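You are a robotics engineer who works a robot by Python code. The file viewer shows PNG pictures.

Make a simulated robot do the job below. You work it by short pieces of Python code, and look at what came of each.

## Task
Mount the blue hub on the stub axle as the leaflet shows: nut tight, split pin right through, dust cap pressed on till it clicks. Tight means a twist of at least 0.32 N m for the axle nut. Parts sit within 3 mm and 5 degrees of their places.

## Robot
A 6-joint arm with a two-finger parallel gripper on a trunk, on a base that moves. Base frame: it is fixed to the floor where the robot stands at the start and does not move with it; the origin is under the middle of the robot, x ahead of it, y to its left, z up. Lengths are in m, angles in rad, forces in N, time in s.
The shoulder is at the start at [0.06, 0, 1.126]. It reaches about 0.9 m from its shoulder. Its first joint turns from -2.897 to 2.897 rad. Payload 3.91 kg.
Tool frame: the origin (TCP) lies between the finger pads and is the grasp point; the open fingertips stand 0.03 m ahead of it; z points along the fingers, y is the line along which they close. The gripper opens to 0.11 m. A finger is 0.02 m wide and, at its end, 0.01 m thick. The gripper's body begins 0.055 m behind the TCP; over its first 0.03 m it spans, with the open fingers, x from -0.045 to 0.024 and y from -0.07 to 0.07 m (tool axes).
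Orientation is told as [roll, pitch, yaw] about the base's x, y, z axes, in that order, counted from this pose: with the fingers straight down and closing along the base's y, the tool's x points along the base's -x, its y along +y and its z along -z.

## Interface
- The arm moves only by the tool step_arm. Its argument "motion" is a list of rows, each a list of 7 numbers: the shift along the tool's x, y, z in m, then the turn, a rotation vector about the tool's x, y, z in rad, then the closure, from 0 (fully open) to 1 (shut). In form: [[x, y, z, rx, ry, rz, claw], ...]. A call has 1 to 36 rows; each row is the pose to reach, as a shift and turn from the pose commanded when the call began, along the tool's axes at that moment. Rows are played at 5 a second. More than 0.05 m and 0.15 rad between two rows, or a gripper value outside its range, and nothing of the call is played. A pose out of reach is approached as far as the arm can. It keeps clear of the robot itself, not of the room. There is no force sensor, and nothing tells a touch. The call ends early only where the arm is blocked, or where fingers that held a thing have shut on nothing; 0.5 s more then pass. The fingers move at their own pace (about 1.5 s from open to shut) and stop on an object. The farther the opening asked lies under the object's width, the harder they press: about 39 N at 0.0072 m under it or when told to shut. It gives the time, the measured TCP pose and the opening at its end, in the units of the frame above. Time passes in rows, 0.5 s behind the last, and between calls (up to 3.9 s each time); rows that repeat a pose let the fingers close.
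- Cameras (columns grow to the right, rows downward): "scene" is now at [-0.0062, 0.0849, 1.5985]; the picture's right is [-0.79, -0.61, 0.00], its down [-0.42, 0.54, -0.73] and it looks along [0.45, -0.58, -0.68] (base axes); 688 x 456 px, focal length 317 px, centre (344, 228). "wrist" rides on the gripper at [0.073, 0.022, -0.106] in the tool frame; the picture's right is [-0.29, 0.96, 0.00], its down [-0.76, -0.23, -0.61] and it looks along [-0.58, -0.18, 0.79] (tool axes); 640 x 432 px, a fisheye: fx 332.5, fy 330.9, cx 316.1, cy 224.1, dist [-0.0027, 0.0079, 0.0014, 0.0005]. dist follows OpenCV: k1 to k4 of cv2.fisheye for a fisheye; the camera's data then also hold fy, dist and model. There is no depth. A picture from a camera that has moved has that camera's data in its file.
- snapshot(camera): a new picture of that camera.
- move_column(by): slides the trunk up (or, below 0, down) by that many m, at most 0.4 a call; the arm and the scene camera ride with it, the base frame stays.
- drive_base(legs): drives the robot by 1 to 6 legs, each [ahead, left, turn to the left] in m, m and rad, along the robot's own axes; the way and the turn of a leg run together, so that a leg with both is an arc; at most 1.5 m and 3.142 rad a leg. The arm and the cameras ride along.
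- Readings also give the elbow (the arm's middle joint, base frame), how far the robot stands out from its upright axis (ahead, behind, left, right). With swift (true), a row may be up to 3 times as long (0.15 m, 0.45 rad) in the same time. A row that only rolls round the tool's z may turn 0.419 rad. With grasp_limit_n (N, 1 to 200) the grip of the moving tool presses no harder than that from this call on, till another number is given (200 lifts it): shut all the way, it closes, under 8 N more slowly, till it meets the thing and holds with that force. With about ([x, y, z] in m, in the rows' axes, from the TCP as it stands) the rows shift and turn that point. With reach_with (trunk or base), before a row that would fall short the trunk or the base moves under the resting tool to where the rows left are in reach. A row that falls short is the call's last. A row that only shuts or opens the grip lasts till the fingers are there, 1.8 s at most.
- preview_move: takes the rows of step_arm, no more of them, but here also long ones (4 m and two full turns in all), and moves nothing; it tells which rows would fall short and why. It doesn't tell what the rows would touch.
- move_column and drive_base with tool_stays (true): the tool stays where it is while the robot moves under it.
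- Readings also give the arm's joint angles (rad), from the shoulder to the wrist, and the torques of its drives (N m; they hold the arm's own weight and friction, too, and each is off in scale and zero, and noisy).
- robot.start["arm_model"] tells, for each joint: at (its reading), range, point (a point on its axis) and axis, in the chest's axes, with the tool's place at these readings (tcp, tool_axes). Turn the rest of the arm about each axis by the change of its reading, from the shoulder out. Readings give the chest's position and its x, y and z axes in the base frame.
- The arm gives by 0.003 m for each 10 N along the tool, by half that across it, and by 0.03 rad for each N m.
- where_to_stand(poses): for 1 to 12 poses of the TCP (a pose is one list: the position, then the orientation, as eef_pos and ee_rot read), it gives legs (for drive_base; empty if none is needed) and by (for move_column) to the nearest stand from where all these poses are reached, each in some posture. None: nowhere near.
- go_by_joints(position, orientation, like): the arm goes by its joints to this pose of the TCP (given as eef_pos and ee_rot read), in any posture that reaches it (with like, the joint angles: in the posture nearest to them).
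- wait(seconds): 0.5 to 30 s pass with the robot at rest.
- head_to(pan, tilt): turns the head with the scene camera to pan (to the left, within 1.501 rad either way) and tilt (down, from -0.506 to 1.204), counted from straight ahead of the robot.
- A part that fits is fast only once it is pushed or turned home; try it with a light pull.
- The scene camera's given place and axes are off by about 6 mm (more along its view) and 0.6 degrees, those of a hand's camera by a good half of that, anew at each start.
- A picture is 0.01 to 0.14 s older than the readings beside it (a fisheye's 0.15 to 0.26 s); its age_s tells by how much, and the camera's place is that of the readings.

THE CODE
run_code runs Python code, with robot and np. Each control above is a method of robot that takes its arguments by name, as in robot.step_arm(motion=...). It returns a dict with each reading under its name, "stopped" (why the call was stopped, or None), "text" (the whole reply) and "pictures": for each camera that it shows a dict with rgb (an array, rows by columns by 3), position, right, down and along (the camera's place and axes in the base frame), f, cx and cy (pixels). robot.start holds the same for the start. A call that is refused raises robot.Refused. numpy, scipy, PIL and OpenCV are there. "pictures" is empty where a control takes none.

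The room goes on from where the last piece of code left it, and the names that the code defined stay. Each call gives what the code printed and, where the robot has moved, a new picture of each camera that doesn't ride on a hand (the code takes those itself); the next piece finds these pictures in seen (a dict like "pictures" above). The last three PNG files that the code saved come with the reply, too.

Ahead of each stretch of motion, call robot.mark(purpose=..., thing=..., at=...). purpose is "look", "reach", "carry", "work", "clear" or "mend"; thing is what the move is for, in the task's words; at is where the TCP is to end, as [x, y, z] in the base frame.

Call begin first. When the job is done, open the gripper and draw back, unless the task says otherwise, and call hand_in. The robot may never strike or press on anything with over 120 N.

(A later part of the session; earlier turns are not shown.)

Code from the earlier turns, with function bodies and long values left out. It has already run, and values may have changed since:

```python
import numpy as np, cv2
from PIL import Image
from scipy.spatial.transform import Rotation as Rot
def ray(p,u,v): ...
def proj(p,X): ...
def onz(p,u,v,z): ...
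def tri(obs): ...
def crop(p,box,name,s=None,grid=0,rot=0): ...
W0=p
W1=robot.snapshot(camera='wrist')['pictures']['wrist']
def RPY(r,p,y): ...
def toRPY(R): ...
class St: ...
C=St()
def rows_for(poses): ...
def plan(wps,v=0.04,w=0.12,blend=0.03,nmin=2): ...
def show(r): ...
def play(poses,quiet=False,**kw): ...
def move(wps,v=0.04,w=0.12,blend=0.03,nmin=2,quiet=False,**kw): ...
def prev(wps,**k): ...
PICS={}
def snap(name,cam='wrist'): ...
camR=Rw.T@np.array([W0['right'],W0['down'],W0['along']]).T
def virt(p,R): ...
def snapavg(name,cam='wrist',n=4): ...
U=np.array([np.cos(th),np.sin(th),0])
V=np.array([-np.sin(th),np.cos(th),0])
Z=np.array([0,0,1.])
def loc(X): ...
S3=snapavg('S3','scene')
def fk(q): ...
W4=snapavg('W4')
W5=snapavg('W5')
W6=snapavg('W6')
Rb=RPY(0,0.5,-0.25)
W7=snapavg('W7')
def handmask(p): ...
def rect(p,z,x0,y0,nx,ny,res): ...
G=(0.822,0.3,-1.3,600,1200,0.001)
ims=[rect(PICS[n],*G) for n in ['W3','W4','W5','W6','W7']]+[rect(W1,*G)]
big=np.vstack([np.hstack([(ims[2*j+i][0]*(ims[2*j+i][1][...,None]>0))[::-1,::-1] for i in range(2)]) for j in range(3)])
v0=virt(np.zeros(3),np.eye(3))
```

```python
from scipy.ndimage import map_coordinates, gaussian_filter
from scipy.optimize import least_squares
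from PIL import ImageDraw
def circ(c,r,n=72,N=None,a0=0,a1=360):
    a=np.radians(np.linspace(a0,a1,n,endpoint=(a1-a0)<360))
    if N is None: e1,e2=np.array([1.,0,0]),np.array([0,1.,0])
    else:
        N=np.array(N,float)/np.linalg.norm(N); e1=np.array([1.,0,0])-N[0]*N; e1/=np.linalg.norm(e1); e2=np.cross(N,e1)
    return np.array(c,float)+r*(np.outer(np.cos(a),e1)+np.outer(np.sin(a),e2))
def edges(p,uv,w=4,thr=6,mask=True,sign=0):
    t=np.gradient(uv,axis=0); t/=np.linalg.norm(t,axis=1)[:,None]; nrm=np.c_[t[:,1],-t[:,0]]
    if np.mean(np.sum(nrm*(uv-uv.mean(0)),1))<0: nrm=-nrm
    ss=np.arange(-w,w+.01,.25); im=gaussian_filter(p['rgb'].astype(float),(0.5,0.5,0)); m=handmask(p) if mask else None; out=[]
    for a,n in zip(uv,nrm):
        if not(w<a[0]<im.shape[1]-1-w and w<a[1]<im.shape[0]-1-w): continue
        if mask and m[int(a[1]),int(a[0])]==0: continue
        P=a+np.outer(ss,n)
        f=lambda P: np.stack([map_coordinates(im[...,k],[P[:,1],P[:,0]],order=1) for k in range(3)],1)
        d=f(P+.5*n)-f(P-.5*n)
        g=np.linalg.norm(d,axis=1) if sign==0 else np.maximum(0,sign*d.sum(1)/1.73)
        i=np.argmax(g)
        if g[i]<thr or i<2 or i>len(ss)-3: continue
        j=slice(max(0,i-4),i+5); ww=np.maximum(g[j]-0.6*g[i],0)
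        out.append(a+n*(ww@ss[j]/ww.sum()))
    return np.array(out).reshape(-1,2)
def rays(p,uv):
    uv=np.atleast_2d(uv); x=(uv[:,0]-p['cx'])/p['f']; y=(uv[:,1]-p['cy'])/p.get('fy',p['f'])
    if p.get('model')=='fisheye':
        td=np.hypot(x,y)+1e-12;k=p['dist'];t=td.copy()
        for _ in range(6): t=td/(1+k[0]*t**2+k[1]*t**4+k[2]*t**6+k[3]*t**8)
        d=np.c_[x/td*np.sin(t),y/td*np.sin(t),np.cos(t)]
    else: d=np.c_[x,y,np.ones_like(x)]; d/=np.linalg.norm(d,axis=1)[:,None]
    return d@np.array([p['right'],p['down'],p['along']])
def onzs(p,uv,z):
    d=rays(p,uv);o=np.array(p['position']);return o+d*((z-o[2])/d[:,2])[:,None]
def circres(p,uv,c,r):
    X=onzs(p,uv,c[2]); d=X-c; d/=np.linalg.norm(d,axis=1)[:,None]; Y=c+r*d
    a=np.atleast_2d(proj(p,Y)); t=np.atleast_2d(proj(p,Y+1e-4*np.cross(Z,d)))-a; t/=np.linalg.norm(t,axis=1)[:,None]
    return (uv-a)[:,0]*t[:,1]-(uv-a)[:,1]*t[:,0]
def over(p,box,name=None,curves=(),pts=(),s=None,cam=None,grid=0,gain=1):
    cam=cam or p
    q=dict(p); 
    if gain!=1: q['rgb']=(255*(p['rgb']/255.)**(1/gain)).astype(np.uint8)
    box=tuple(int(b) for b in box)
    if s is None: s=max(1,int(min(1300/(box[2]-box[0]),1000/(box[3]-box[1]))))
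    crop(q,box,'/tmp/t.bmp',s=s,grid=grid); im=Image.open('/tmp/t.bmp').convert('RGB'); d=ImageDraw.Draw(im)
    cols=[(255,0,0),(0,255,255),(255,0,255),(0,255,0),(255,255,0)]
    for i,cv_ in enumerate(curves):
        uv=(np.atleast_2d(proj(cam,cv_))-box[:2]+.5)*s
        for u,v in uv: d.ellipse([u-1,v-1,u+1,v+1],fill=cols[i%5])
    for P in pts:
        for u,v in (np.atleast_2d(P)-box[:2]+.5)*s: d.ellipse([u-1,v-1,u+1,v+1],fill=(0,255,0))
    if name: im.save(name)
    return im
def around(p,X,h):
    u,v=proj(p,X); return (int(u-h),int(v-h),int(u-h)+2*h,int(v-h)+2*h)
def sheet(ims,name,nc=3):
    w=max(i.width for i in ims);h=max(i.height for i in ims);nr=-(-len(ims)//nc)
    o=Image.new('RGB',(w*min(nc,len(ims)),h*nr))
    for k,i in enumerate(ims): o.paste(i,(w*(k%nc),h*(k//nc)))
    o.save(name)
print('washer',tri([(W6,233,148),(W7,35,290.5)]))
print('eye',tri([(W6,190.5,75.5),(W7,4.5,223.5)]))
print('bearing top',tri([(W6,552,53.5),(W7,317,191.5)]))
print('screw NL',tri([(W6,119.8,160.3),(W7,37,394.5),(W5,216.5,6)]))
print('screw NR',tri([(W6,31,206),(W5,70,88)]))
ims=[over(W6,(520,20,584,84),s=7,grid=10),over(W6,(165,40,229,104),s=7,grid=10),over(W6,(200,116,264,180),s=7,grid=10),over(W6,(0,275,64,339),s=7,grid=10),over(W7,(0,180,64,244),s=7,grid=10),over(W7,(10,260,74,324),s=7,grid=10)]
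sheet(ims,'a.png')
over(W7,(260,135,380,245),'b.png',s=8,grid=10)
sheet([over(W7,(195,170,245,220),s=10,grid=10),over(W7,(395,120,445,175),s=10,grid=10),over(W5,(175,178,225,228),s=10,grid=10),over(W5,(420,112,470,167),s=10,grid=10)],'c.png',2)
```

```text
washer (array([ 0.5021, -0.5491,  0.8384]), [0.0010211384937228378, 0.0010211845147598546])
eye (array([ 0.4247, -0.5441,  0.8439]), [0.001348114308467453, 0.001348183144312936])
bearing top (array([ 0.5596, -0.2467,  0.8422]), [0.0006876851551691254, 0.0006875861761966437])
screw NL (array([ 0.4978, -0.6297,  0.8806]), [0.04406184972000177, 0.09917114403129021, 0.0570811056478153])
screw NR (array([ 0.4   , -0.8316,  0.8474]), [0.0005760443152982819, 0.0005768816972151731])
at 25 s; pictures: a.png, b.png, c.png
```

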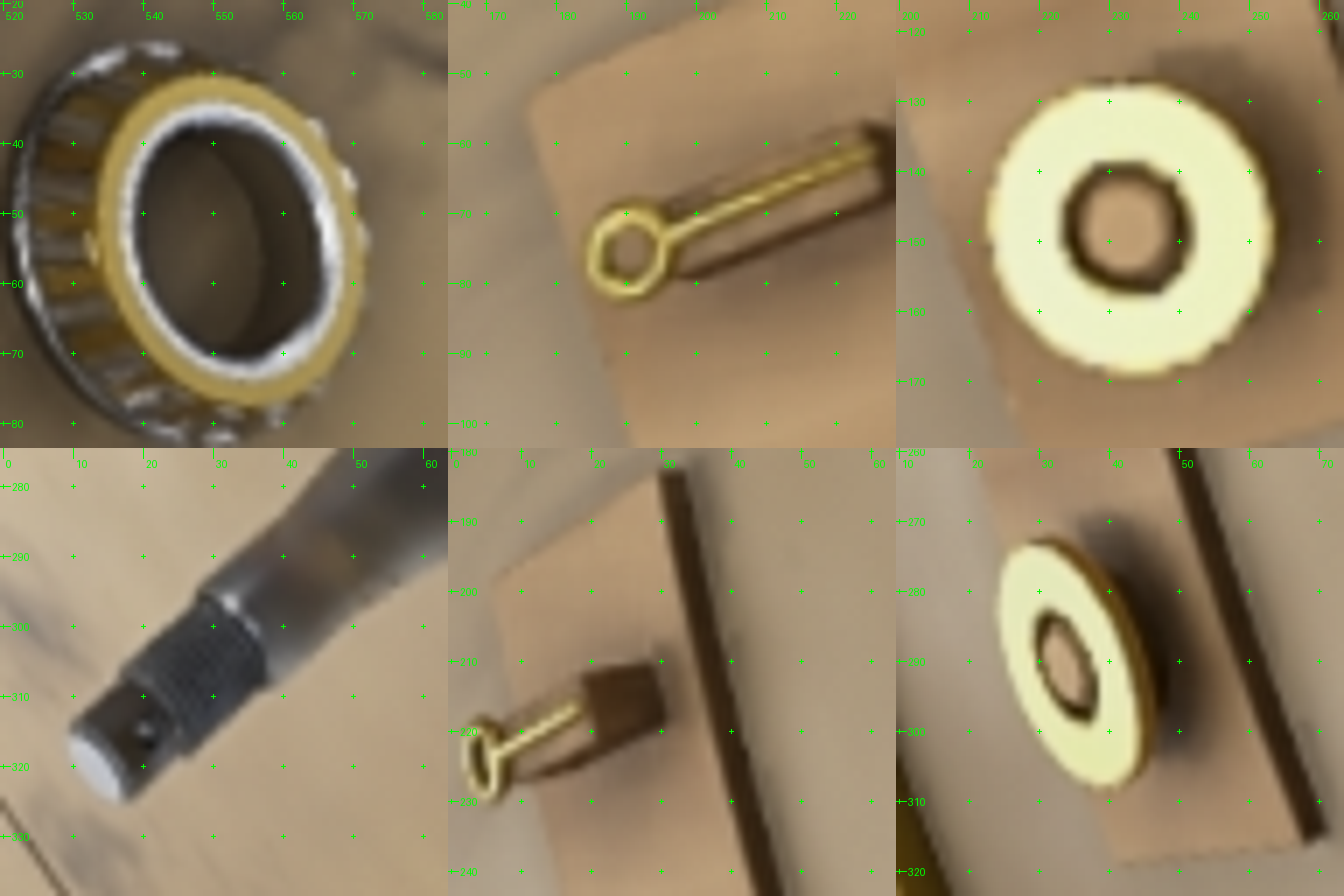

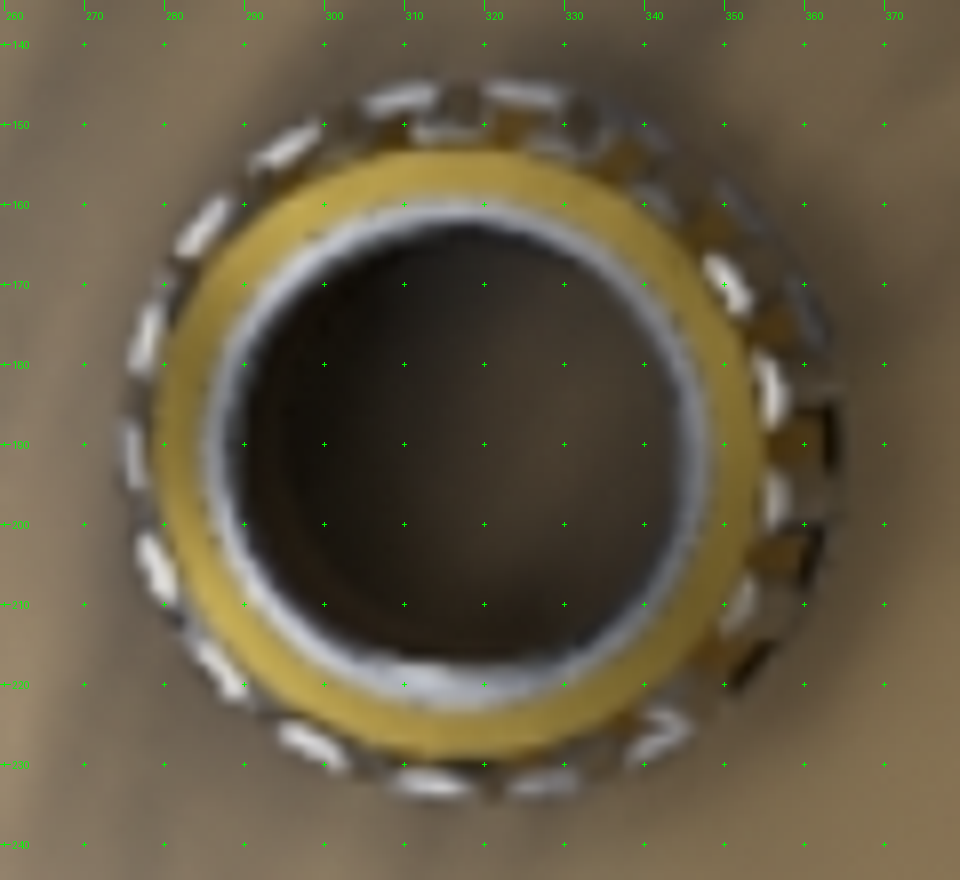

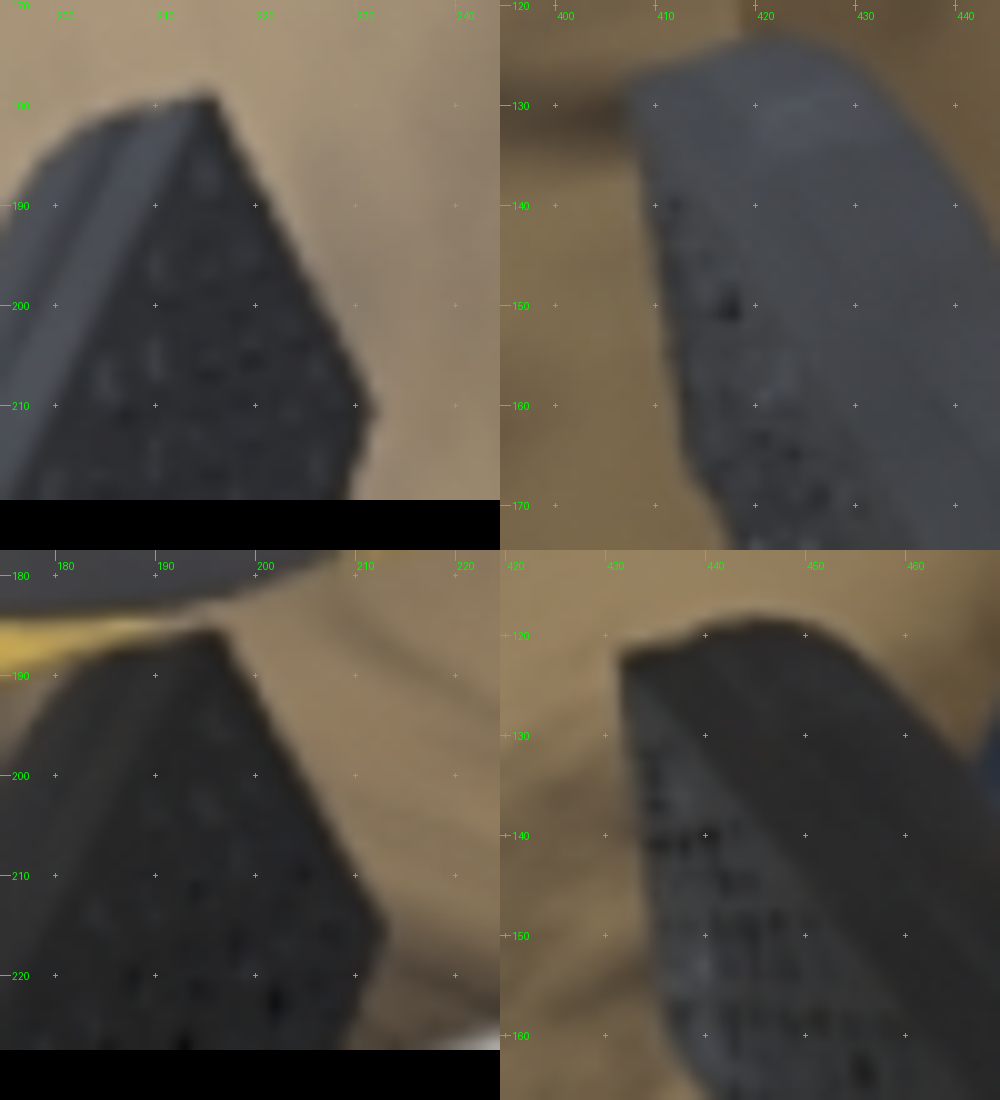

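```python
camT0=np.array([0.073,0.022,-0.106]); camR0=camR@Rot.from_rotvec([0.0017,-0.0001,0.0009]).as_matrix()
camR0=Rot.from_matrix(camR0).as_matrix()
def tablemask(im,m):
    h=cv2.cvtColor(cv2.GaussianBlur(im,(0,0),1.5),cv2.COLOR_RGB2HSV).astype(int)
    ok=(h[...,0]>=12)&(h[...,0]<=21)&(h[...,1]>25)&(h[...,1]<135)&(h[...,2]>45)&(m>0)
    return ok
OBST=[((0.5036,-0.773),0.155,0.835),((0.5036,-0.773),0.085,0.87),((0.5036,-0.773),0.02,0.985),((0.50,-0.549),0.045,0.84),((0.46,-0.538),0.04,0.83),((0.425,-0.53),0.045,0.845),((0.56,-0.247),0.03,0.842),((0.72,-0.45),0.075,0.875),((0.72,-0.45),0.03,0.9),((0.71,-0.282),0.018,0.835),((0.83,-0.30),0.025,0.838),((0.354,-0.995),0.035,0.89)]+[((0.88+(0.81-0.88)*t,-0.45+(-0.69+0.45)*t),0.03,0.83) for t in np.linspace(0,1,10)]
def prep(p,zt):
    g=(zt,0.3,-1.3,650,1200,0.001); im,m=rect(p,*g); ok=tablemask(im,m).astype(np.uint8); o=np.array(p['position'])
    for c,r,h in OBST:
        P=np.vstack([circ([*c,zt],r,24),circ([*c,min(h,o[2]-0.02)],r,24)]); Q=o+(P-o)*((zt-o[2])/(P[:,2]-o[2]))[:,None]
        cv2.fillConvexPoly(ok,cv2.convexHull(np.c_[(Q[:,1]+1.3)*1000,(Q[:,0]-0.3)*1000].astype(np.int32)),0)
    X,Y=np.meshgrid(0.3+0.001*np.arange(650),-1.3+0.001*np.arange(1200),indexing='ij')
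    ok[(X*U[0]+Y*U[1]<0.485)|(X*V[0]+Y*V[1]>-0.035)|(np.hypot(X-o[0],Y-o[1])>1.9*(o[2]-zt))]=0
    if 'held' in p:
        hm=np.full((432,640),1,np.uint8); cv2.fillPoly(hm,[np.array(p['held'])],0); q=dict(p); q['rgb']=np.dstack([hm*255]*3); ok[rect(q,*g)[0][...,0]<250]=0
    gr=np.log(im.astype(np.float32).mean(2)+10); w=ok.astype(np.float32)
    hp=cv2.GaussianBlur(gr,(0,0),1.3)-cv2.GaussianBlur(gr*w,(0,0),7)/(cv2.GaussianBlur(w,(0,0),7)+1e-6)
    return hp,ok
def match(pa,pb,A,B,zt,h=18,sr=7,step=18):
    (ia,ma),(ib,mb)=A,B; k=np.ones((2*h+5,2*h+5),np.uint8); ok=cv2.erode(ma&mb,k,borderValue=0); out=[]
    for i in range(h+sr,ia.shape[0]-h-sr-1,step):
        for j in range(h+sr,ia.shape[1]-h-sr-1,step):
            if not ok[i,j]: continue
            t=ia[i-h:i+h+1,j-h:j+h+1]
            gx,gy=np.gradient(t); ev=np.linalg.eigvalsh(np.array([[np.mean(gx*gx),np.mean(gx*gy)],[np.mean(gx*gy),np.mean(gy*gy)]]))
            if ev[0]<0.003**2: continue
            c=cv2.matchTemplate(ib[i-h-sr:i+h+sr+1,j-h-sr:j+h+sr+1],t,cv2.TM_CCOEFF_NORMED); a,b_=np.unravel_index(c.argmax(),c.shape)
            if c.max()<0.88 or a in(0,2*sr) or b_ in(0,2*sr): continue
            n=c[a-1:a+2,b_-1:b_+2]; g=np.array([n[2,1]-n[0,1],n[1,2]-n[1,0]])/2; xy=(n[2,2]+n[0,0]-n[0,2]-n[2,0])/4
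            d=-np.linalg.solve([[n[2,1]+n[0,1]-2*n[1,1],xy],[xy,n[1,2]+n[1,0]-2*n[1,1]]],g)
            if abs(d).max()>1.2: continue
            Xa=np.array([0.3+i*.001,-1.3+j*.001,zt]); Xb=Xa+0.001*np.array([a-sr+d[0],b_-sr+d[1],0])
            out.append(np.r_[proj(pa,Xa),proj(pb,Xb)])
    return np.array(out).reshape(-1,4)
VIEWS=['W3','W4','W5','W6','W7']
PRE={n:prep(PICS[n],0.822) for n in VIEWS}
MAT={}
for i,a in enumerate(VIEWS):
    for b_ in VIEWS[i+1:]:
        m=match(PICS[a],PICS[b_],PRE[a],PRE[b_],0.822)
        if len(m): MAT[a,b_]=m
print({k:len(v) for k,v in MAT.items()})
def fitcirc(p,c,r,w=4,it=3,a0=0,a1=360,fixr=False,**k):
    c=np.array(c,float)
    for i in range(it):
        uv=edges(p,proj(p,circ(c,r,60,a0=a0,a1=a1)),w=w if i==0 else min(w,2.5),**k)
        f=lambda x: circres(p,uv,np.r_[x[:2],c[2]],r if fixr else x[2])
        so=least_squares(f,np.r_[c[:2],r],loss='cauchy',f_scale=0.3,x_scale=1e-3); c[:2]=so.x[:2]; r=r if fixr else so.x[2]
    e=f(so.x); return c,r,uv[abs(e)<0.7]
CIR={}
def addc(name,view,px,z,r,**k):
    p=PICS[view]; c,r,uv=fitcirc(p,onz(p,*px,z),r,**k); print(name,view,c,round(r,5),len(uv))
    CIR.setdefault(name,dict(x=np.r_[c,r],obs={}))['obs'][view]=uv
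addc('washer','W6',(233,148),0.8384,0.017); addc('washer','W7',(34,290.5),0.8384,0.017,w=2.5)
addc('brass','W6',(552,53.5),0.8422,0.0222,w=2.5); addc('brass','W7',(317,191.5),0.8422,0.0222)
addc('shoulder','W4',(384.5,42.7),0.879,0.0208,w=2.5); addc('shoulder','W5',(158.5,137),0.879,0.0208,w=2.5); addc('shoulder','W6',(75,265.5),0.879,0.0208,w=2.5)
addc('disc','W4',(378,34),0.866,0.076,w=6); addc('disc','W5',(163,128),0.866,0.076,w=6); addc('disc','W6',(82,259),0.866,0.076,w=6)
sheet([over(PICS[v],(0,0,640,432),s=1,pts=[c['obs'][v] for c in CIR.values() if v in c['obs']]+[m[:,:2] if k[0]==v else m[:,2:] for k,m in MAT.items() if v in k]) for v in VIEWS[1:]],'a.png',2)
```

```text
{('W3', 'W4'): 46, ('W3', 'W5'): 13, ('W4', 'W5'): 10, ('W4', 'W6'): 1, ('W5', 'W6'): 1}
washer W6 [ 0.5032 -0.5499  0.8384] 0.01907 60
washer W7 [ 0.5005 -0.5517  0.8384] 0.01876 60
brass W6 [ 0.5596 -0.2455  0.8422] 0.02237 38
brass W7 [ 0.56   -0.2472  0.8422] 0.02228 38
shoulder W4 [ 0.5048 -0.7724  0.879 ] 0.02142 42
shoulder W5 [ 0.5026 -0.7728  0.879 ] 0.02127 41
shoulder W6 [ 0.5015 -0.7825  0.879 ] 0.02161 44
disc W4 [ 0.5032 -0.7727  0.866 ] 0.07779 38
disc W5 [ 0.5016 -0.7693  0.866 ] 0.0769 50
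disc W6 [ 0.5014 -0.7764  0.866 ] 0.07787 38
at 25 s; pictures: a.png
```

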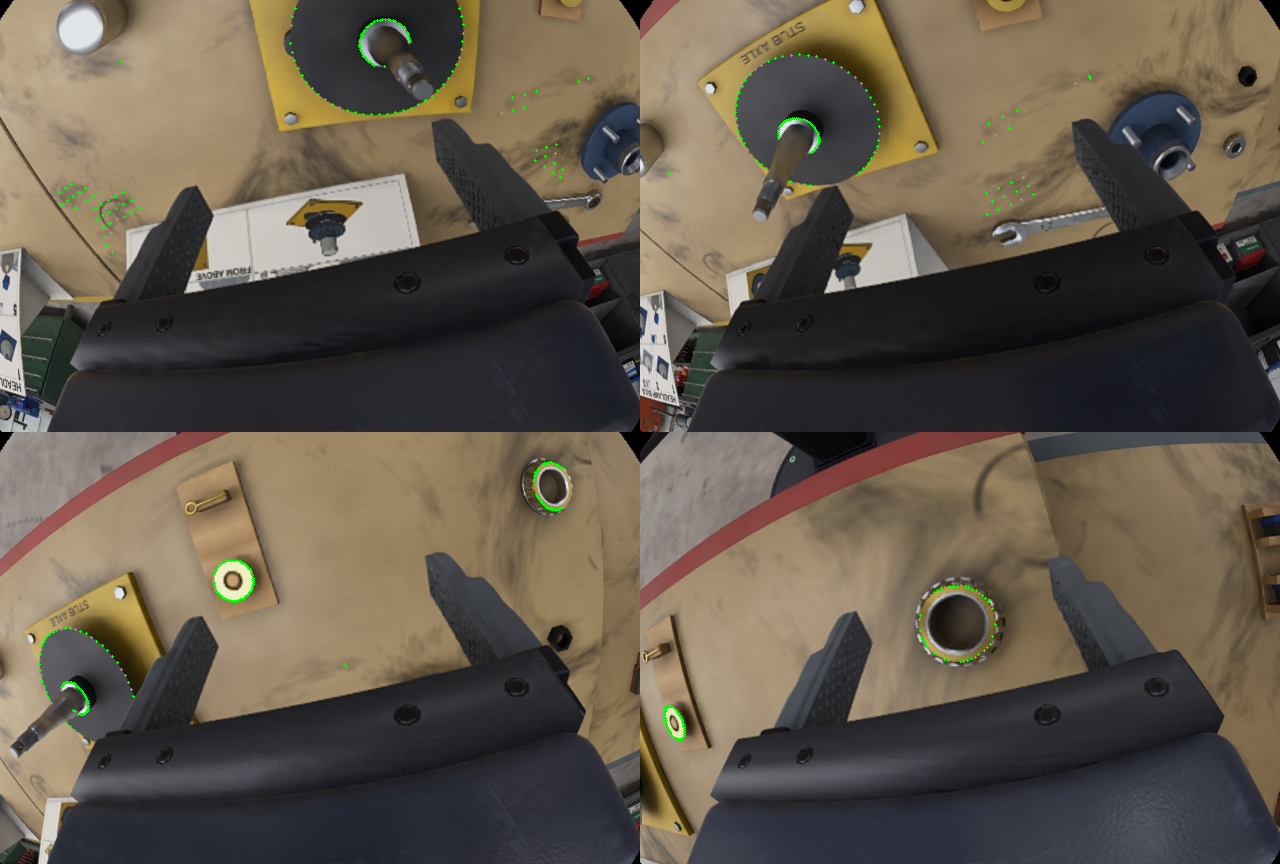

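```python
PTS={'top':dict(obs={'W4':(422.6,89.8),'W5':(119.8,215.3),'W6':(13.3,319.8)}),
 'FL':dict(obs={'W4':(461,101.7),'W5':(281,146.7),'W7':(36.5,394.7)}),
 'FR':dict(obs={'W4':(290.5,118.7),'W5':(147.3,191)}),
 'NL':dict(obs={'W6':(119.5,160.3),'W5':(216.3,6)}),
 'NR':dict(obs={'W6':(30.7,206),'W5':(70,88)}),
 'eye':dict(obs={'W6':(190.3,75.3-0),'W7':(4.6,223.8)})}
PTS['eye']['obs']['W6']=(190.3,75.3)
for k,v in PTS.items():
    v['x'],e=tri([(PICS[n],*uv) for n,uv in v['obs'].items()])
FING=[(0.1042,[(201.2,183.0),(218.6,213.8),(424.3,122.6),(429.7,161.5)]),(0.0881,[(215.8,178.3),(232.2,210.5),(406.8,127.3),(413,165.6)]),(0.1099,[(196.2,184.8),(213.7,215.4),(430.8,121.3),(435.7,160.3)])]
def fused(p):
    rd=p['rd']; T=fk(rd['joint angles']); Rc=Rot.from_matrix(np.array(rd['chest axes']).T).as_matrix()
    Ra=RPY(*rd['ee_rot']); Rb_=Rot.from_matrix(np.array([p['right'],p['down'],p['along']]).T@camR0.T).as_matrix()
    R=Rot.from_matrix(np.array([Ra,Rb_,Rc@T[:3,:3]])).mean().as_matrix()
    ch=np.r_[CHEST[:2],rd['chest position'][2]]
    ps=np.array([rd['eef_pos'],np.array(p['position'])-R@camT0,ch+Rc@T[:3,3]])
    return ps.mean(0),R,ps,[Ra,Rb_,Rc@T[:3,:3]]
CHEST=np.mean([PICS[n]['rd']['chest position'] for n in VIEWS],0)
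for n in VIEWS:
    p=PICS[n]; a,R,ps,Rs=fused(p); print(n,((ps-p['cp'])*1000).round(1).tolist(),[(Rot.from_matrix(x@p['cR'].T).as_rotvec()*1000).round(1).tolist() for x in Rs])
CAL=dict(cam=np.zeros(6),zt=0.82,fin=np.zeros(3),view={})
INTR={k:W0[k] for k in('f','fy','cx','cy','dist','model')}
def mkcam(p,R,cal=None):
    cal=CAL['cam'] if cal is None else cal
    M=R@camR0@Rot.from_rotvec(cal[3:]).as_matrix(); q=dict(INTR)
    q.update(position=np.array(p)+R@(camT0+cal[:3]),right=M[:,0],down=M[:,1],along=M[:,2],tp=np.array(p),tR=R); return q
CAM={}
def BA(verbose=True,sp=0.0006,sr=0.0015):
    base={n:fused(PICS[n])[:2] for n in VIEWS}
    x0=np.r_[CAL['cam'],CAL['zt'],CAL['fin'],np.concatenate([CAL['view'].get(n,np.zeros(6)) for n in VIEWS]),np.concatenate([v['x'] for v in PTS.values()]),np.concatenate([v['x'] for v in CIR.values()])]
    def unpack(x):
        i=10; vs={}
        for n in VIEWS: vs[n]=x[i:i+6]; i+=6
        ps={}
        for k in PTS: ps[k]=x[i:i+3]; i+=3
        cs={}
        for k in CIR: cs[k]=x[i:i+4]; i+=4
        cams={n:mkcam(base[n][0]+vs[n][:3],Rot.from_rotvec(vs[n][3:]).as_matrix()@base[n][1],x[:6]) for n in VIEWS}
        return vs,ps,cs,cams
    def res(x,parts=False):
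        vs,ps,cs,cams=unpack(x); o={}
        o['prior']=np.r_[x[:3]/0.004,x[3:6]/0.007,x[7:10]/np.array([0.0005,0.0005,0.001])]
        o['views']=np.concatenate([np.r_[v[:3]/sp,v[3:]/sr] for v in vs.values()])
        c0=mkcam(np.zeros(3),np.eye(3),x[:6]); fx,fy,fz=0.01+x[7],x[8],0.03+x[9]
        o['fing']=np.concatenate([(proj(c0,[[fx,-w/2-fy,fz],[-fx,-w/2-fy,fz],[fx,w/2+fy,fz],[-fx,w/2+fy,fz]])-np.array(uv)).ravel() for w,uv in FING])/0.5
        for k,v in PTS.items(): o['p'+k]=np.concatenate([proj(cams[n],ps[k])-uv for n,uv in v['obs'].items()])/0.5
        for k,v in CIR.items(): o['c'+k]=np.concatenate([circres(cams[n],uv,cs[k][:3],cs[k][3]) for n,uv in v['obs'].items()])/0.8
        for (a,b_),m in MAT.items():
            Xa,Xb=onzs(cams[a],m[:,:2],x[6]),onzs(cams[b_],m[:,2:],x[6]); Xm=(Xa+Xb)/2
            o['m'+a+b_]=np.r_[(np.atleast_2d(proj(cams[a],Xm))-m[:,:2]).ravel(),(np.atleast_2d(proj(cams[b_],Xm))-m[:,2:]).ravel()]/0.5
        return o if parts else np.concatenate(list(o.values()))
    so=least_squares(res,x0,x_scale=1e-3,loss='soft_l1',f_scale=2,max_nfev=25); x=so.x
    sd=np.sqrt(np.diag(np.linalg.pinv(so.jac.T@so.jac)))
    vs,ps,cs,cams=unpack(x); CAL.update(cam=x[:6],zt=x[6],fin=x[7:10],view=vs); CAM.update(cams)
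    for k in PTS: PTS[k]['x']=ps[k]
    for k in CIR: CIR[k]['x']=cs[k]
    print('cam',x[:6],'sd',sd[:6],'zt',x[6].round(4),sd[6].round(4),'fin',x[7:10])
    if verbose:
        print({k:round(float(np.sqrt(np.mean(v**2))),2) for k,v in res(x,True).items()})
        for n in VIEWS: print(n,(vs[n]*1000).round(1),'vs cmd',((cams[n]['tp']-PICS[n]['cp'])*1000).round(1),(Rot.from_matrix(cams[n]['tR']@PICS[n]['cR'].T).as_rotvec()*1000).round(1))
        for k in PTS: print(k,ps[k])
        for k in CIR: print(k,cs[k])
BA()
```

```text
W3 [[-1.2, -2.8, 0.4], [-0.3, -2.0, -0.1], [-0.6, -2.5, 0.5]] [[0.8, -1.0, 0.6], [2.0, 1.0, -1.0], [0.4, 1.2, 0.2]]
W4 [[-0.5, -0.6, 1.6], [0.6, -0.4, 1.2], [0.0, -1.2, 0.8]] [[-0.9, 1.1, 3.9], [-1.1, 1.1, 4.5], [-0.6, 0.3, 4.5]]
W5 [[1.2, -0.7, 1.1], [1.6, 1.5, 1.2], [3.0, -0.7, 1.6]] [[1.5, 5.8, 2.0], [1.7, 4.7, 1.5], [1.2, 3.5, 2.5]]
W6 [[-1.5, -1.9, 1.0], [-0.6, -2.0, 1.5], [-1.2, -3.5, 0.7]] [[-2.6, 1.7, 2.7], [-4.4, 1.4, 2.5], [-2.7, 3.0, 2.8]]
W7 [[-2.5, 0.7, -0.2], [-1.5, -0.7, -0.8], [-1.7, -2.1, -1.0]] [[-2.0, 2.6, -2.6], [-0.7, 2.2, -2.3], [0.3, 1.1, -2.7]]
cam [-0.0055  0.0007  0.0031 -0.0052 -0.0034 -0.0062] sd [0.0007 0.0003 0.001  0.0027 0.0016 0.0012] zt 0.8208 0.0015 fin [-0.0003  0.0007 -0.0011]
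{'prior': 0.93, 'views': 1.03, 'fing': 0.44, 'ptop': 0.48, 'pFL': 0.33, 'pFR': 0.15, 'pNL': 0.22, 'pNR': 0.31, 'peye': 0.28, 'cwasher': 0.23, 'cbrass': 0.3, 'cshoulder': 0.2, 'cdisc': 0.18, 'mW3W4': 0.09, 'mW3W5': 0.1, 'mW4W5': 0.12, 'mW4W6': 0.14, 'mW5W6': 0.23}
W3 [ 0.1  0.4  0.   0.6 -0.2  0.6] vs cmd [-0.6 -2.   0.3] [1.6 0.2 0.5]
W4 [-0.7 -0.3  0.2 -0.3  0.6 -0.5] vs cmd [-0.7 -1.   1.4] [-1.2  1.4  3.7]
W5 [-0.4 -0.4 -0.  -0.2  0.3 -0.9] vs cmd [ 1.5 -0.3  1.3] [1.3 4.9 1.1]
W6 [ 0.9  0.3 -0.6  1.4 -0.6 -0.4] vs cmd [-0.2 -2.1  0.5] [-1.8  1.4  2.3]
W7 [ 0.2 -0.1  0.3 -1.  -0.1  7.1] vs cmd [-1.7 -0.8 -0.4] [-1.8  1.8  4.6]
top [ 0.5083 -0.7756  0.9837]
FL [ 0.6127 -0.705   0.8357]
FR [ 0.5665 -0.8872  0.8369]
NL [ 0.4503 -0.6644  0.8367]
NR [ 0.4043 -0.8464  0.8363]
eye [ 0.4322 -0.5456  0.842 ]
washer [ 0.5089 -0.5503  0.8377  0.0188]
brass [ 0.5637 -0.2486  0.838   0.0222]
shoulder [ 0.5084 -0.7756  0.8814  0.0211]
disc [ 0.5084 -0.7756  0.8642  0.0776]
at 25 s; pictures: none, as the robot has not moved
```

```python
AX=CIR['shoulder']['x'][:3].copy()
def cam_of(n):
    q=dict(CAM[n]) if n in CAM else mkcam(*fused(PICS[n])[:2]); q['rgb']=PICS[n]['rgb']; return q
bc=CIR['brass']['x'][:3].copy()
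err=CAM['W7']['tp']-W7['cp']
corner=np.r_[bc[:2],0.8208+0.0015]+0.0015*U
pg=corner-Rb@np.array([-0.01,0,0.03])-err
print(pg)
robot.mark(purpose='reach',thing='inner bearing',at=list(map(float,pg)))
r=move([(pg,Rb,0.36)],v=0.025)
W8=snapavg('W8'); c8=cam_of('W8')
print(fitcirc(c8,bc,0.0222,mask=False)[:2])
over(c8,(210,70,440,270),'a.png',curves=[circ(bc,0.0222),circ([*bc[:2],0.822],0.0285)],grid=20)
```

```text
[ 0.5724 -0.2495  0.8538]
t 26.1 pos [0.5716, -0.249, 0.8534] rot [-0.005, 0.499, -0.255] open 0.0702 stopped None
   cmd [ 0.5724 -0.2495  0.8538] [-0.    0.5  -0.25] err mm [-0.8  0.5 -0.4]
   q [-0.557, 1.127, 0.0, 1.307, 0.281, 1.154, 0.393] tau [-0.28, -21.27, -0.28, -4.62, 0.17, 0.54, 0.05] chest [0.121, -0.4167, 1.1255]
(array([ 0.5639, -0.2478,  0.838 ]), np.float64(0.02286364655101358))
at 26 s; pictures: scene, a.png
```

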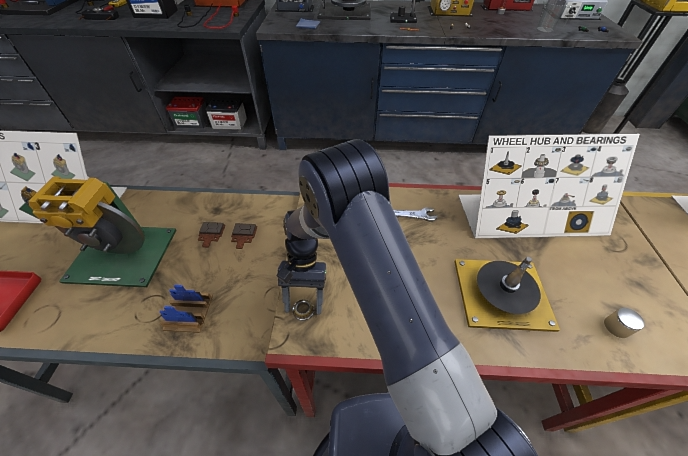

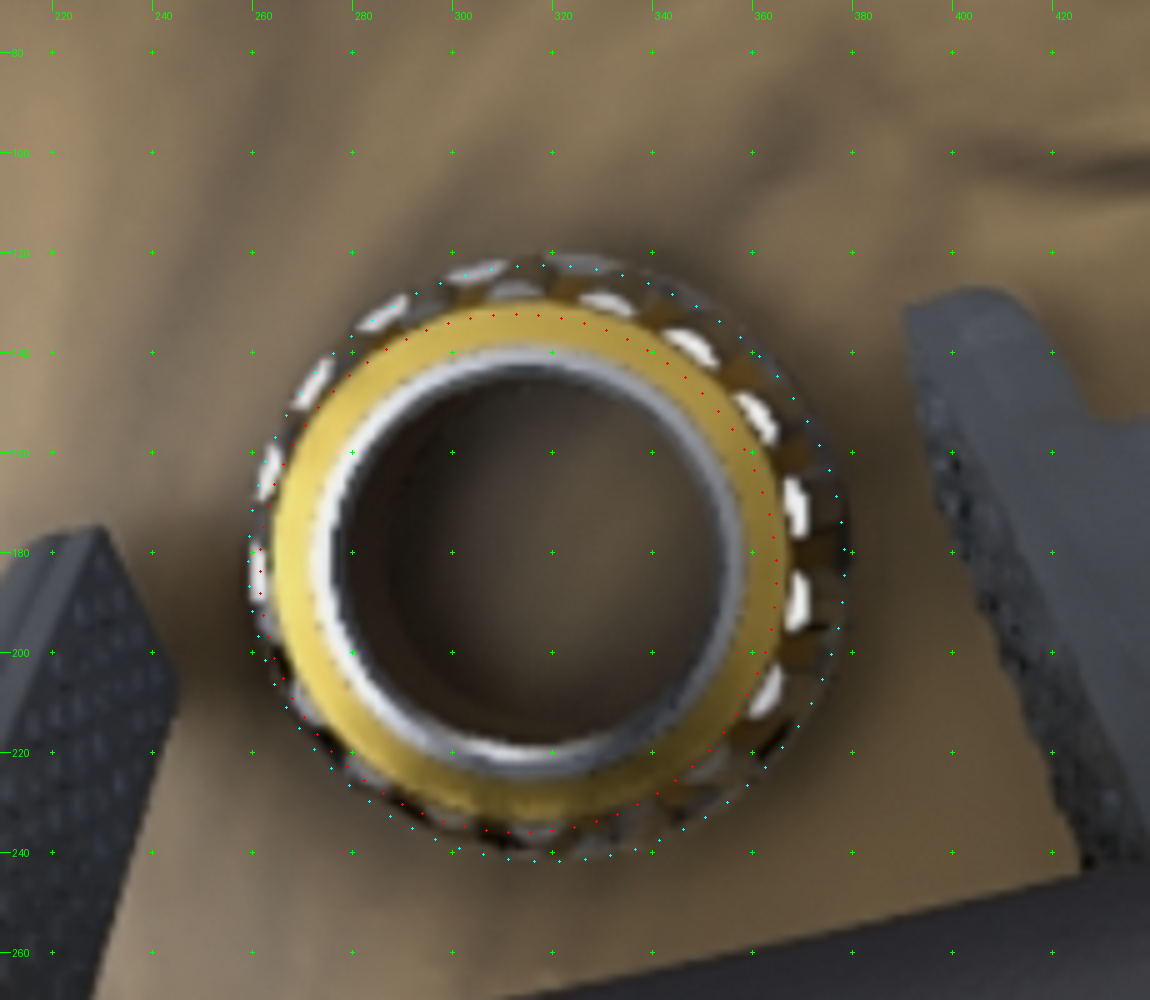

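```python
def chan(c,f):
    q=dict(c); a=c['rgb'].astype(float); q['rgb']=np.dstack([np.clip(f(a[...,0],a[...,1],a[...,2]),0,255)]*3).astype(np.uint8); return q
for n in ['W6','W7','W8']:
    c=cam_of(n)
    a=fitcirc(chan(c,lambda r,g,b:(g-b)*2),bc,0.0222,mask=False,sign=-1); print(n,a[0],a[1],len(a[2]))
    CIR['brass']['obs'][n]=a[2]
    a=fitcirc(c,bc,0.0163,mask=False,sign=1); print('  bore',a[0],a[1],len(a[2]))
def addview(n,others=None,**k):
    if n not in VIEWS: VIEWS.append(n)
    c=cam_of(n)
    if 'held' in PICS[n]: c['held']=PICS[n]['held']
    PRE[n]=prep(c,CAL['zt']); PC[n]=(c,CAL['zt'])
    for a in (others or VIEWS):
        if a==n or a not in PC: continue
        m=match(PC[a][0],c,PRE[a],PRE[n],ZT0,**k)
        if len(m)>25: m=m[np.linspace(0,len(m)-1,25).astype(int)]
        if len(m): MAT[a,n]=m
ZT0=0.8208
def addview(n,others=None,**k):
    if n not in VIEWS: VIEWS.append(n)
    c=cam_of(n)
    if 'held' in PICS[n]: c['held']=PICS[n]['held']
    PRE[n]=prep(c,ZT0); PC[n]=c
    for a in (others or VIEWS):
        if a==n or a not in PC or (n,a) in MAT: continue
        m=match(PC[a],c,PRE[a],PRE[n],ZT0,**k)
        if len(m)>25: m=m[np.linspace(0,len(m)-1,25).astype(int)]
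        if len(m): MAT[a,n]=m
def fingerpoly(w):
    c0=mkcam(np.zeros(3),np.eye(3)); out=[]
    for sg in(-1,1):
        P=[[x,sg*(w/2+y),z] for x in(-0.013,0.013) for y,z in((-0.002,0.032),(0.013,0.032),(0.024,0.0),(0.03,-0.055),(-0.002,-0.055))]
        out.append(cv2.convexHull(proj(c0,P).astype(np.int32)))
    return out
def handmask(p):
    m=np.full((432,640),255,np.uint8)
    cv2.fillPoly(m,[np.array([(40,432),(66,360),(94,300),(118,292),(214,284),(440,236),(540,205),(565,205),(600,275),(640,400),(640,432)])],0)
    for h in fingerpoly(p['rd']['opening']): cv2.fillConvexPoly(m,h,0)
    yy,xx=np.mgrid[:432,:640]; m[np.hypot(xx-316,yy-224)>365]=0
    return m
def cam_of(n):
    q=dict(CAM[n]) if n in CAM else mkcam(*fused(PICS[n])[:2]); q['rgb']=PICS[n]['rgb']; q['rd']=PICS[n]['rd']; return q
import inspect
src_thr=0.0016
def match(pa,pb,A,B,zt,h=15,sr=5,step=14):
    (ia,ma),(ib,mb)=A,B; k=np.ones((2*h+5,2*h+5),np.uint8); ok=cv2.erode(ma&mb,k,borderValue=0); out=[]
    for i in range(h+sr,ia.shape[0]-h-sr-1,step):
        for j in range(h+sr,ia.shape[1]-h-sr-1,step):
            if not ok[i,j]: continue
            t=ia[i-h:i+h+1,j-h:j+h+1]
            gx,gy=np.gradient(t); ev=np.linalg.eigvalsh(np.array([[np.mean(gx*gx),np.mean(gx*gy)],[np.mean(gx*gy),np.mean(gy*gy)]]))
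            if ev[0]<src_thr**2: continue
            c=cv2.matchTemplate(ib[i-h-sr:i+h+sr+1,j-h-sr:j+h+sr+1],t,cv2.TM_CCOEFF_NORMED); a,b_=np.unravel_index(c.argmax(),c.shape)
            if c.max()<0.88 or a in(0,2*sr) or b_ in(0,2*sr): continue
            n=c[a-1:a+2,b_-1:b_+2]; g=np.array([n[2,1]-n[0,1],n[1,2]-n[1,0]])/2; xy=(n[2,2]+n[0,0]-n[0,2]-n[2,0])/4
            d=-np.linalg.solve([[n[2,1]+n[0,1]-2*n[1,1],xy],[xy,n[1,2]+n[1,0]-2*n[1,1]]],g)
            if abs(d).max()>1.2: continue
            Xa=np.array([0.3+i*.001,-1.3+j*.001,zt]); Xb=Xa+0.001*np.array([a-sr+d[0],b_-sr+d[1],0])
            out.append(np.r_[proj(pa,Xa),proj(pb,Xb)])
    return np.array(out).reshape(-1,4)
OBST=[((c[0]+0.005,c[1]-0.002),r_,h) for c,r_,h in OBST]
PC={};MAT={}
for n in ['W3','W4','W5','W6','W7','W8']: addview(n)
print({k:len(v) for k,v in MAT.items()})
BA()
print('corner',CAM['W8']['tp']+CAM['W8']['tR']@[-0.01,0,0.03])
```

```text
W6 [ 0.5636 -0.2488  0.838 ] 0.022479433964253847 58
  bore [ 0.5635 -0.2493  0.838 ] 0.01613500966187597 59
W7 [ 0.5637 -0.2486  0.838 ] 0.022343309442749128 57
  bore [ 0.5638 -0.2485  0.838 ] 0.01675964481192032 53
W8 [ 0.5633 -0.2471  0.838 ] 0.02222253345675434 60
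  bore [ 0.5628 -0.2468  0.838 ] 0.016350987602793448 36
{('W3', 'W4'): 25, ('W3', 'W5'): 25, ('W4', 'W5'): 25, ('W4', 'W6'): 16, ('W5', 'W6'): 23, ('W6', 'W7'): 3, ('W6', 'W8'): 8, ('W7', 'W8'): 25}
cam [-0.0055  0.0007  0.0031 -0.0046 -0.0034 -0.0064] sd [0.0006 0.0002 0.0009 0.0021 0.0012 0.0011] zt 0.8205 0.0011 fin [-0.0003  0.0008 -0.0009]
{'prior': 0.93, 'views': 1.07, 'fing': 0.45, 'ptop': 0.45, 'pFL': 0.26, 'pFR': 0.17, 'pNL': 0.27, 'pNR': 0.29, 'peye': 0.21, 'cwasher': 0.21, 'cbrass': 0.27, 'cshoulder': 0.21, 'cdisc': 0.18, 'mW3W4': 0.09, 'mW3W5': 0.15, 'mW4W5': 0.16, 'mW4W6': 0.12, 'mW5W6': 0.14, 'mW6W7': 0.26, 'mW6W8': 0.22, 'mW7W8': 0.17}
W3 [ 0.2  0.4  0.1  0.6 -0.4  0.4] vs cmd [-0.5 -2.   0.3] [1.7 0.  0.3]
W4 [-0.7 -0.6  0.2  0.   0.6 -0.3] vs cmd [-0.7 -1.3  1.4] [-0.8  1.4  4. ]
W5 [-0.4 -0.2 -0.1 -0.9  0.2 -1.4] vs cmd [ 1.5 -0.1  1.2] [0.6 4.8 0.6]
W6 [ 0.8  0.7 -0.8  1.1 -0.2 -0.1] vs cmd [-0.3 -1.8  0.3] [-2.1  1.8  2.6]
W7 [ 0.   0.4  0.1 -1.8 -0.   7.5] vs cmd [-1.9 -0.3 -0.5] [-2.6  2.   5. ]
W8 [ 0.2 -0.8  0.4  1.4 -0.2 -0.1] vs cmd [-0.8 -1.3  0.3] [-2.3 -0.6 -3.3]
top [ 0.5083 -0.7758  0.9834]
FL [ 0.6127 -0.7051  0.8355]
FR [ 0.5664 -0.8874  0.8367]
NL [ 0.4501 -0.6644  0.8363]
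NR [ 0.404  -0.8468  0.8358]
eye [ 0.432  -0.5453  0.8421]
washer [ 0.5087 -0.5499  0.8378  0.0188]
brass [ 0.5634 -0.2481  0.8372  0.0224]
shoulder [ 0.5083 -0.7757  0.881   0.0211]
disc [ 0.5083 -0.7757  0.8638  0.0777]
corner [ 0.5661 -0.2495  0.823 ]
at 26 s; pictures: none, as the robot has not moved
```

```python
pq=C.p+np.array([-0.001,0.0008,-0.001])
r=play([(pq,Rb,0.42),(pq,Rb,1.0)],grasp_limit_n=20)
W9=snapavg('W9'); c9=cam_of('W9')
yel=lambda r,g,b:(g-b)*2
print(fitcirc(chan(c9,yel),CIR['brass']['x'][:3],0.0224,mask=False,sign=-1)[:2])
over(c9,(210,70,440,270),'a.png',grid=20)
```

```text
t 27.2 pos [0.5713, -0.2485, 0.8537] rot [-0.001, 0.501, -0.252] open 0.0555 stopped None
   cmd [ 0.5714 -0.2487  0.8528] [ 0.    0.5  -0.25] err mm [-0.1  0.2  0.9]
   q [-0.557, 1.127, 0.0, 1.307, 0.286, 1.154, 0.389] tau [0.06, -20.43, -0.23, -3.95, 0.16, 0.36, -0.03] chest [0.1209, -0.4168, 1.1256]
(array([ 0.564 , -0.2472,  0.8372]), np.float64(0.022301562677239158))
at 27 s; pictures: scene, a.png
```

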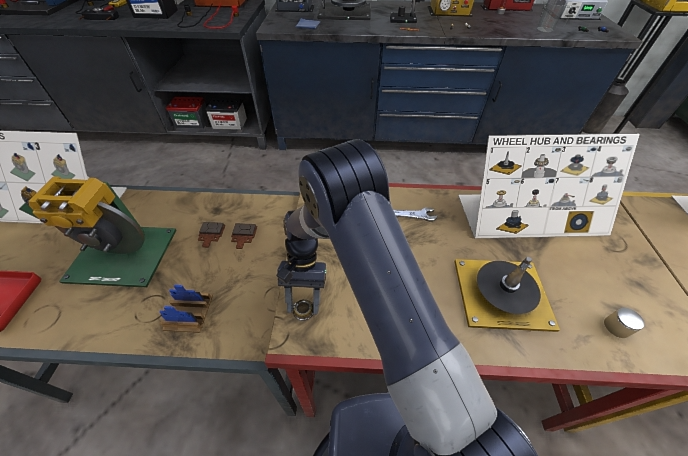

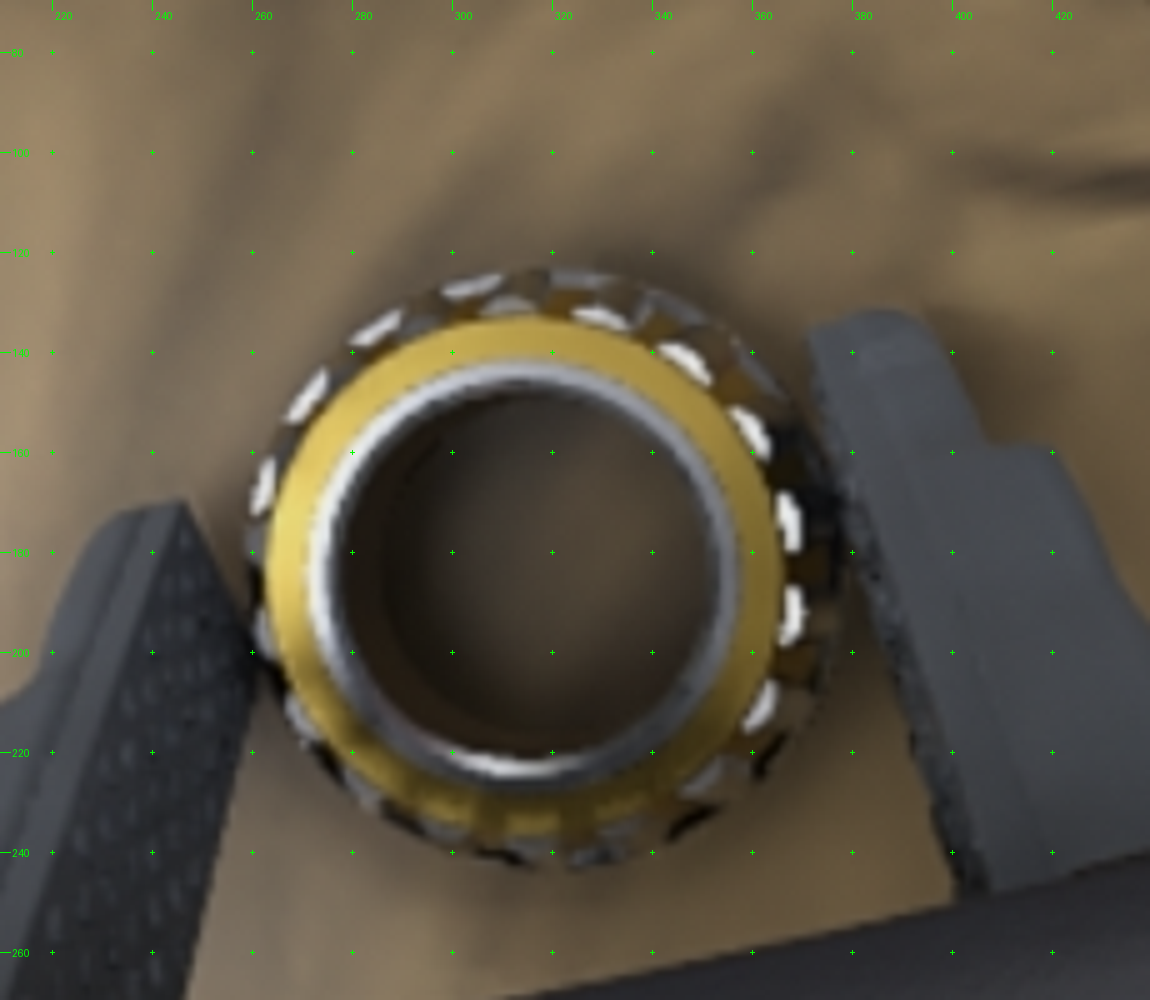

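```python
cc=fitcirc(chan(c9,yel),CIR['brass']['x'][:3],0.0224,mask=False,sign=-1)[0]
hb=c9['tR'].T@(np.r_[cc[:2],CAL['zt']]-c9['tp']); print('bearing base in tool',hb)
Ra=RPY(0,0.5,-0.6)
pa=np.r_[AX[:2],0.997]-Ra@hb
robot.mark(purpose='carry',thing='inner bearing',at=list(map(float,np.r_[AX[:2],0.881]-Ra@hb)))
r=move([(C.p+[0,-0.01,0.1],None,None),(pa+[0.015,0.13,0.03],RPY(0,0.5,-0.52),None),(pa+[0,0,0.025],Ra,None),(pa,Ra,None)],blend=0.08)
W10=snapavg('W10'); c=cam_of('W10')
top=c['tp']+c['tR']@hb+[0,0,0.0167]
print(top,fitcirc(chan(c,yel),top,0.0224,mask=False,sign=-1)[:2])
over(c,(190,50,460,290),'a.png',grid=20,curves=[circ(top,0.0224),circ([*AX[:2],0.9834],0.006),circ(AX,0.0211),circ(CIR['disc']['x'][:3],0.0777)])
```

```text
bearing base in tool [-0.0092  0.      0.0325]
t 32.0 pos [0.514, -0.7794, 1.0296] rot [-0.002, 0.501, -0.597] open 0.0555 stopped None
   cmd [ 0.5145 -0.7799  1.0299] [ 0.   0.5 -0.6] err mm [-0.5  0.5 -0.3]
   q [0.524, 0.948, 0.0, 1.005, -0.084, 1.682, -0.159] tau [0.09, -22.89, -0.24, -6.68, -0.13, 0.66, 0.02] chest [0.1219, -0.4172, 1.1252]
[ 0.5081 -0.7754  1.0131] (array([ 0.5081, -0.7754,  1.0131]), np.float64(0.022333816372618904))
at 32 s; pictures: scene, a.png
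```

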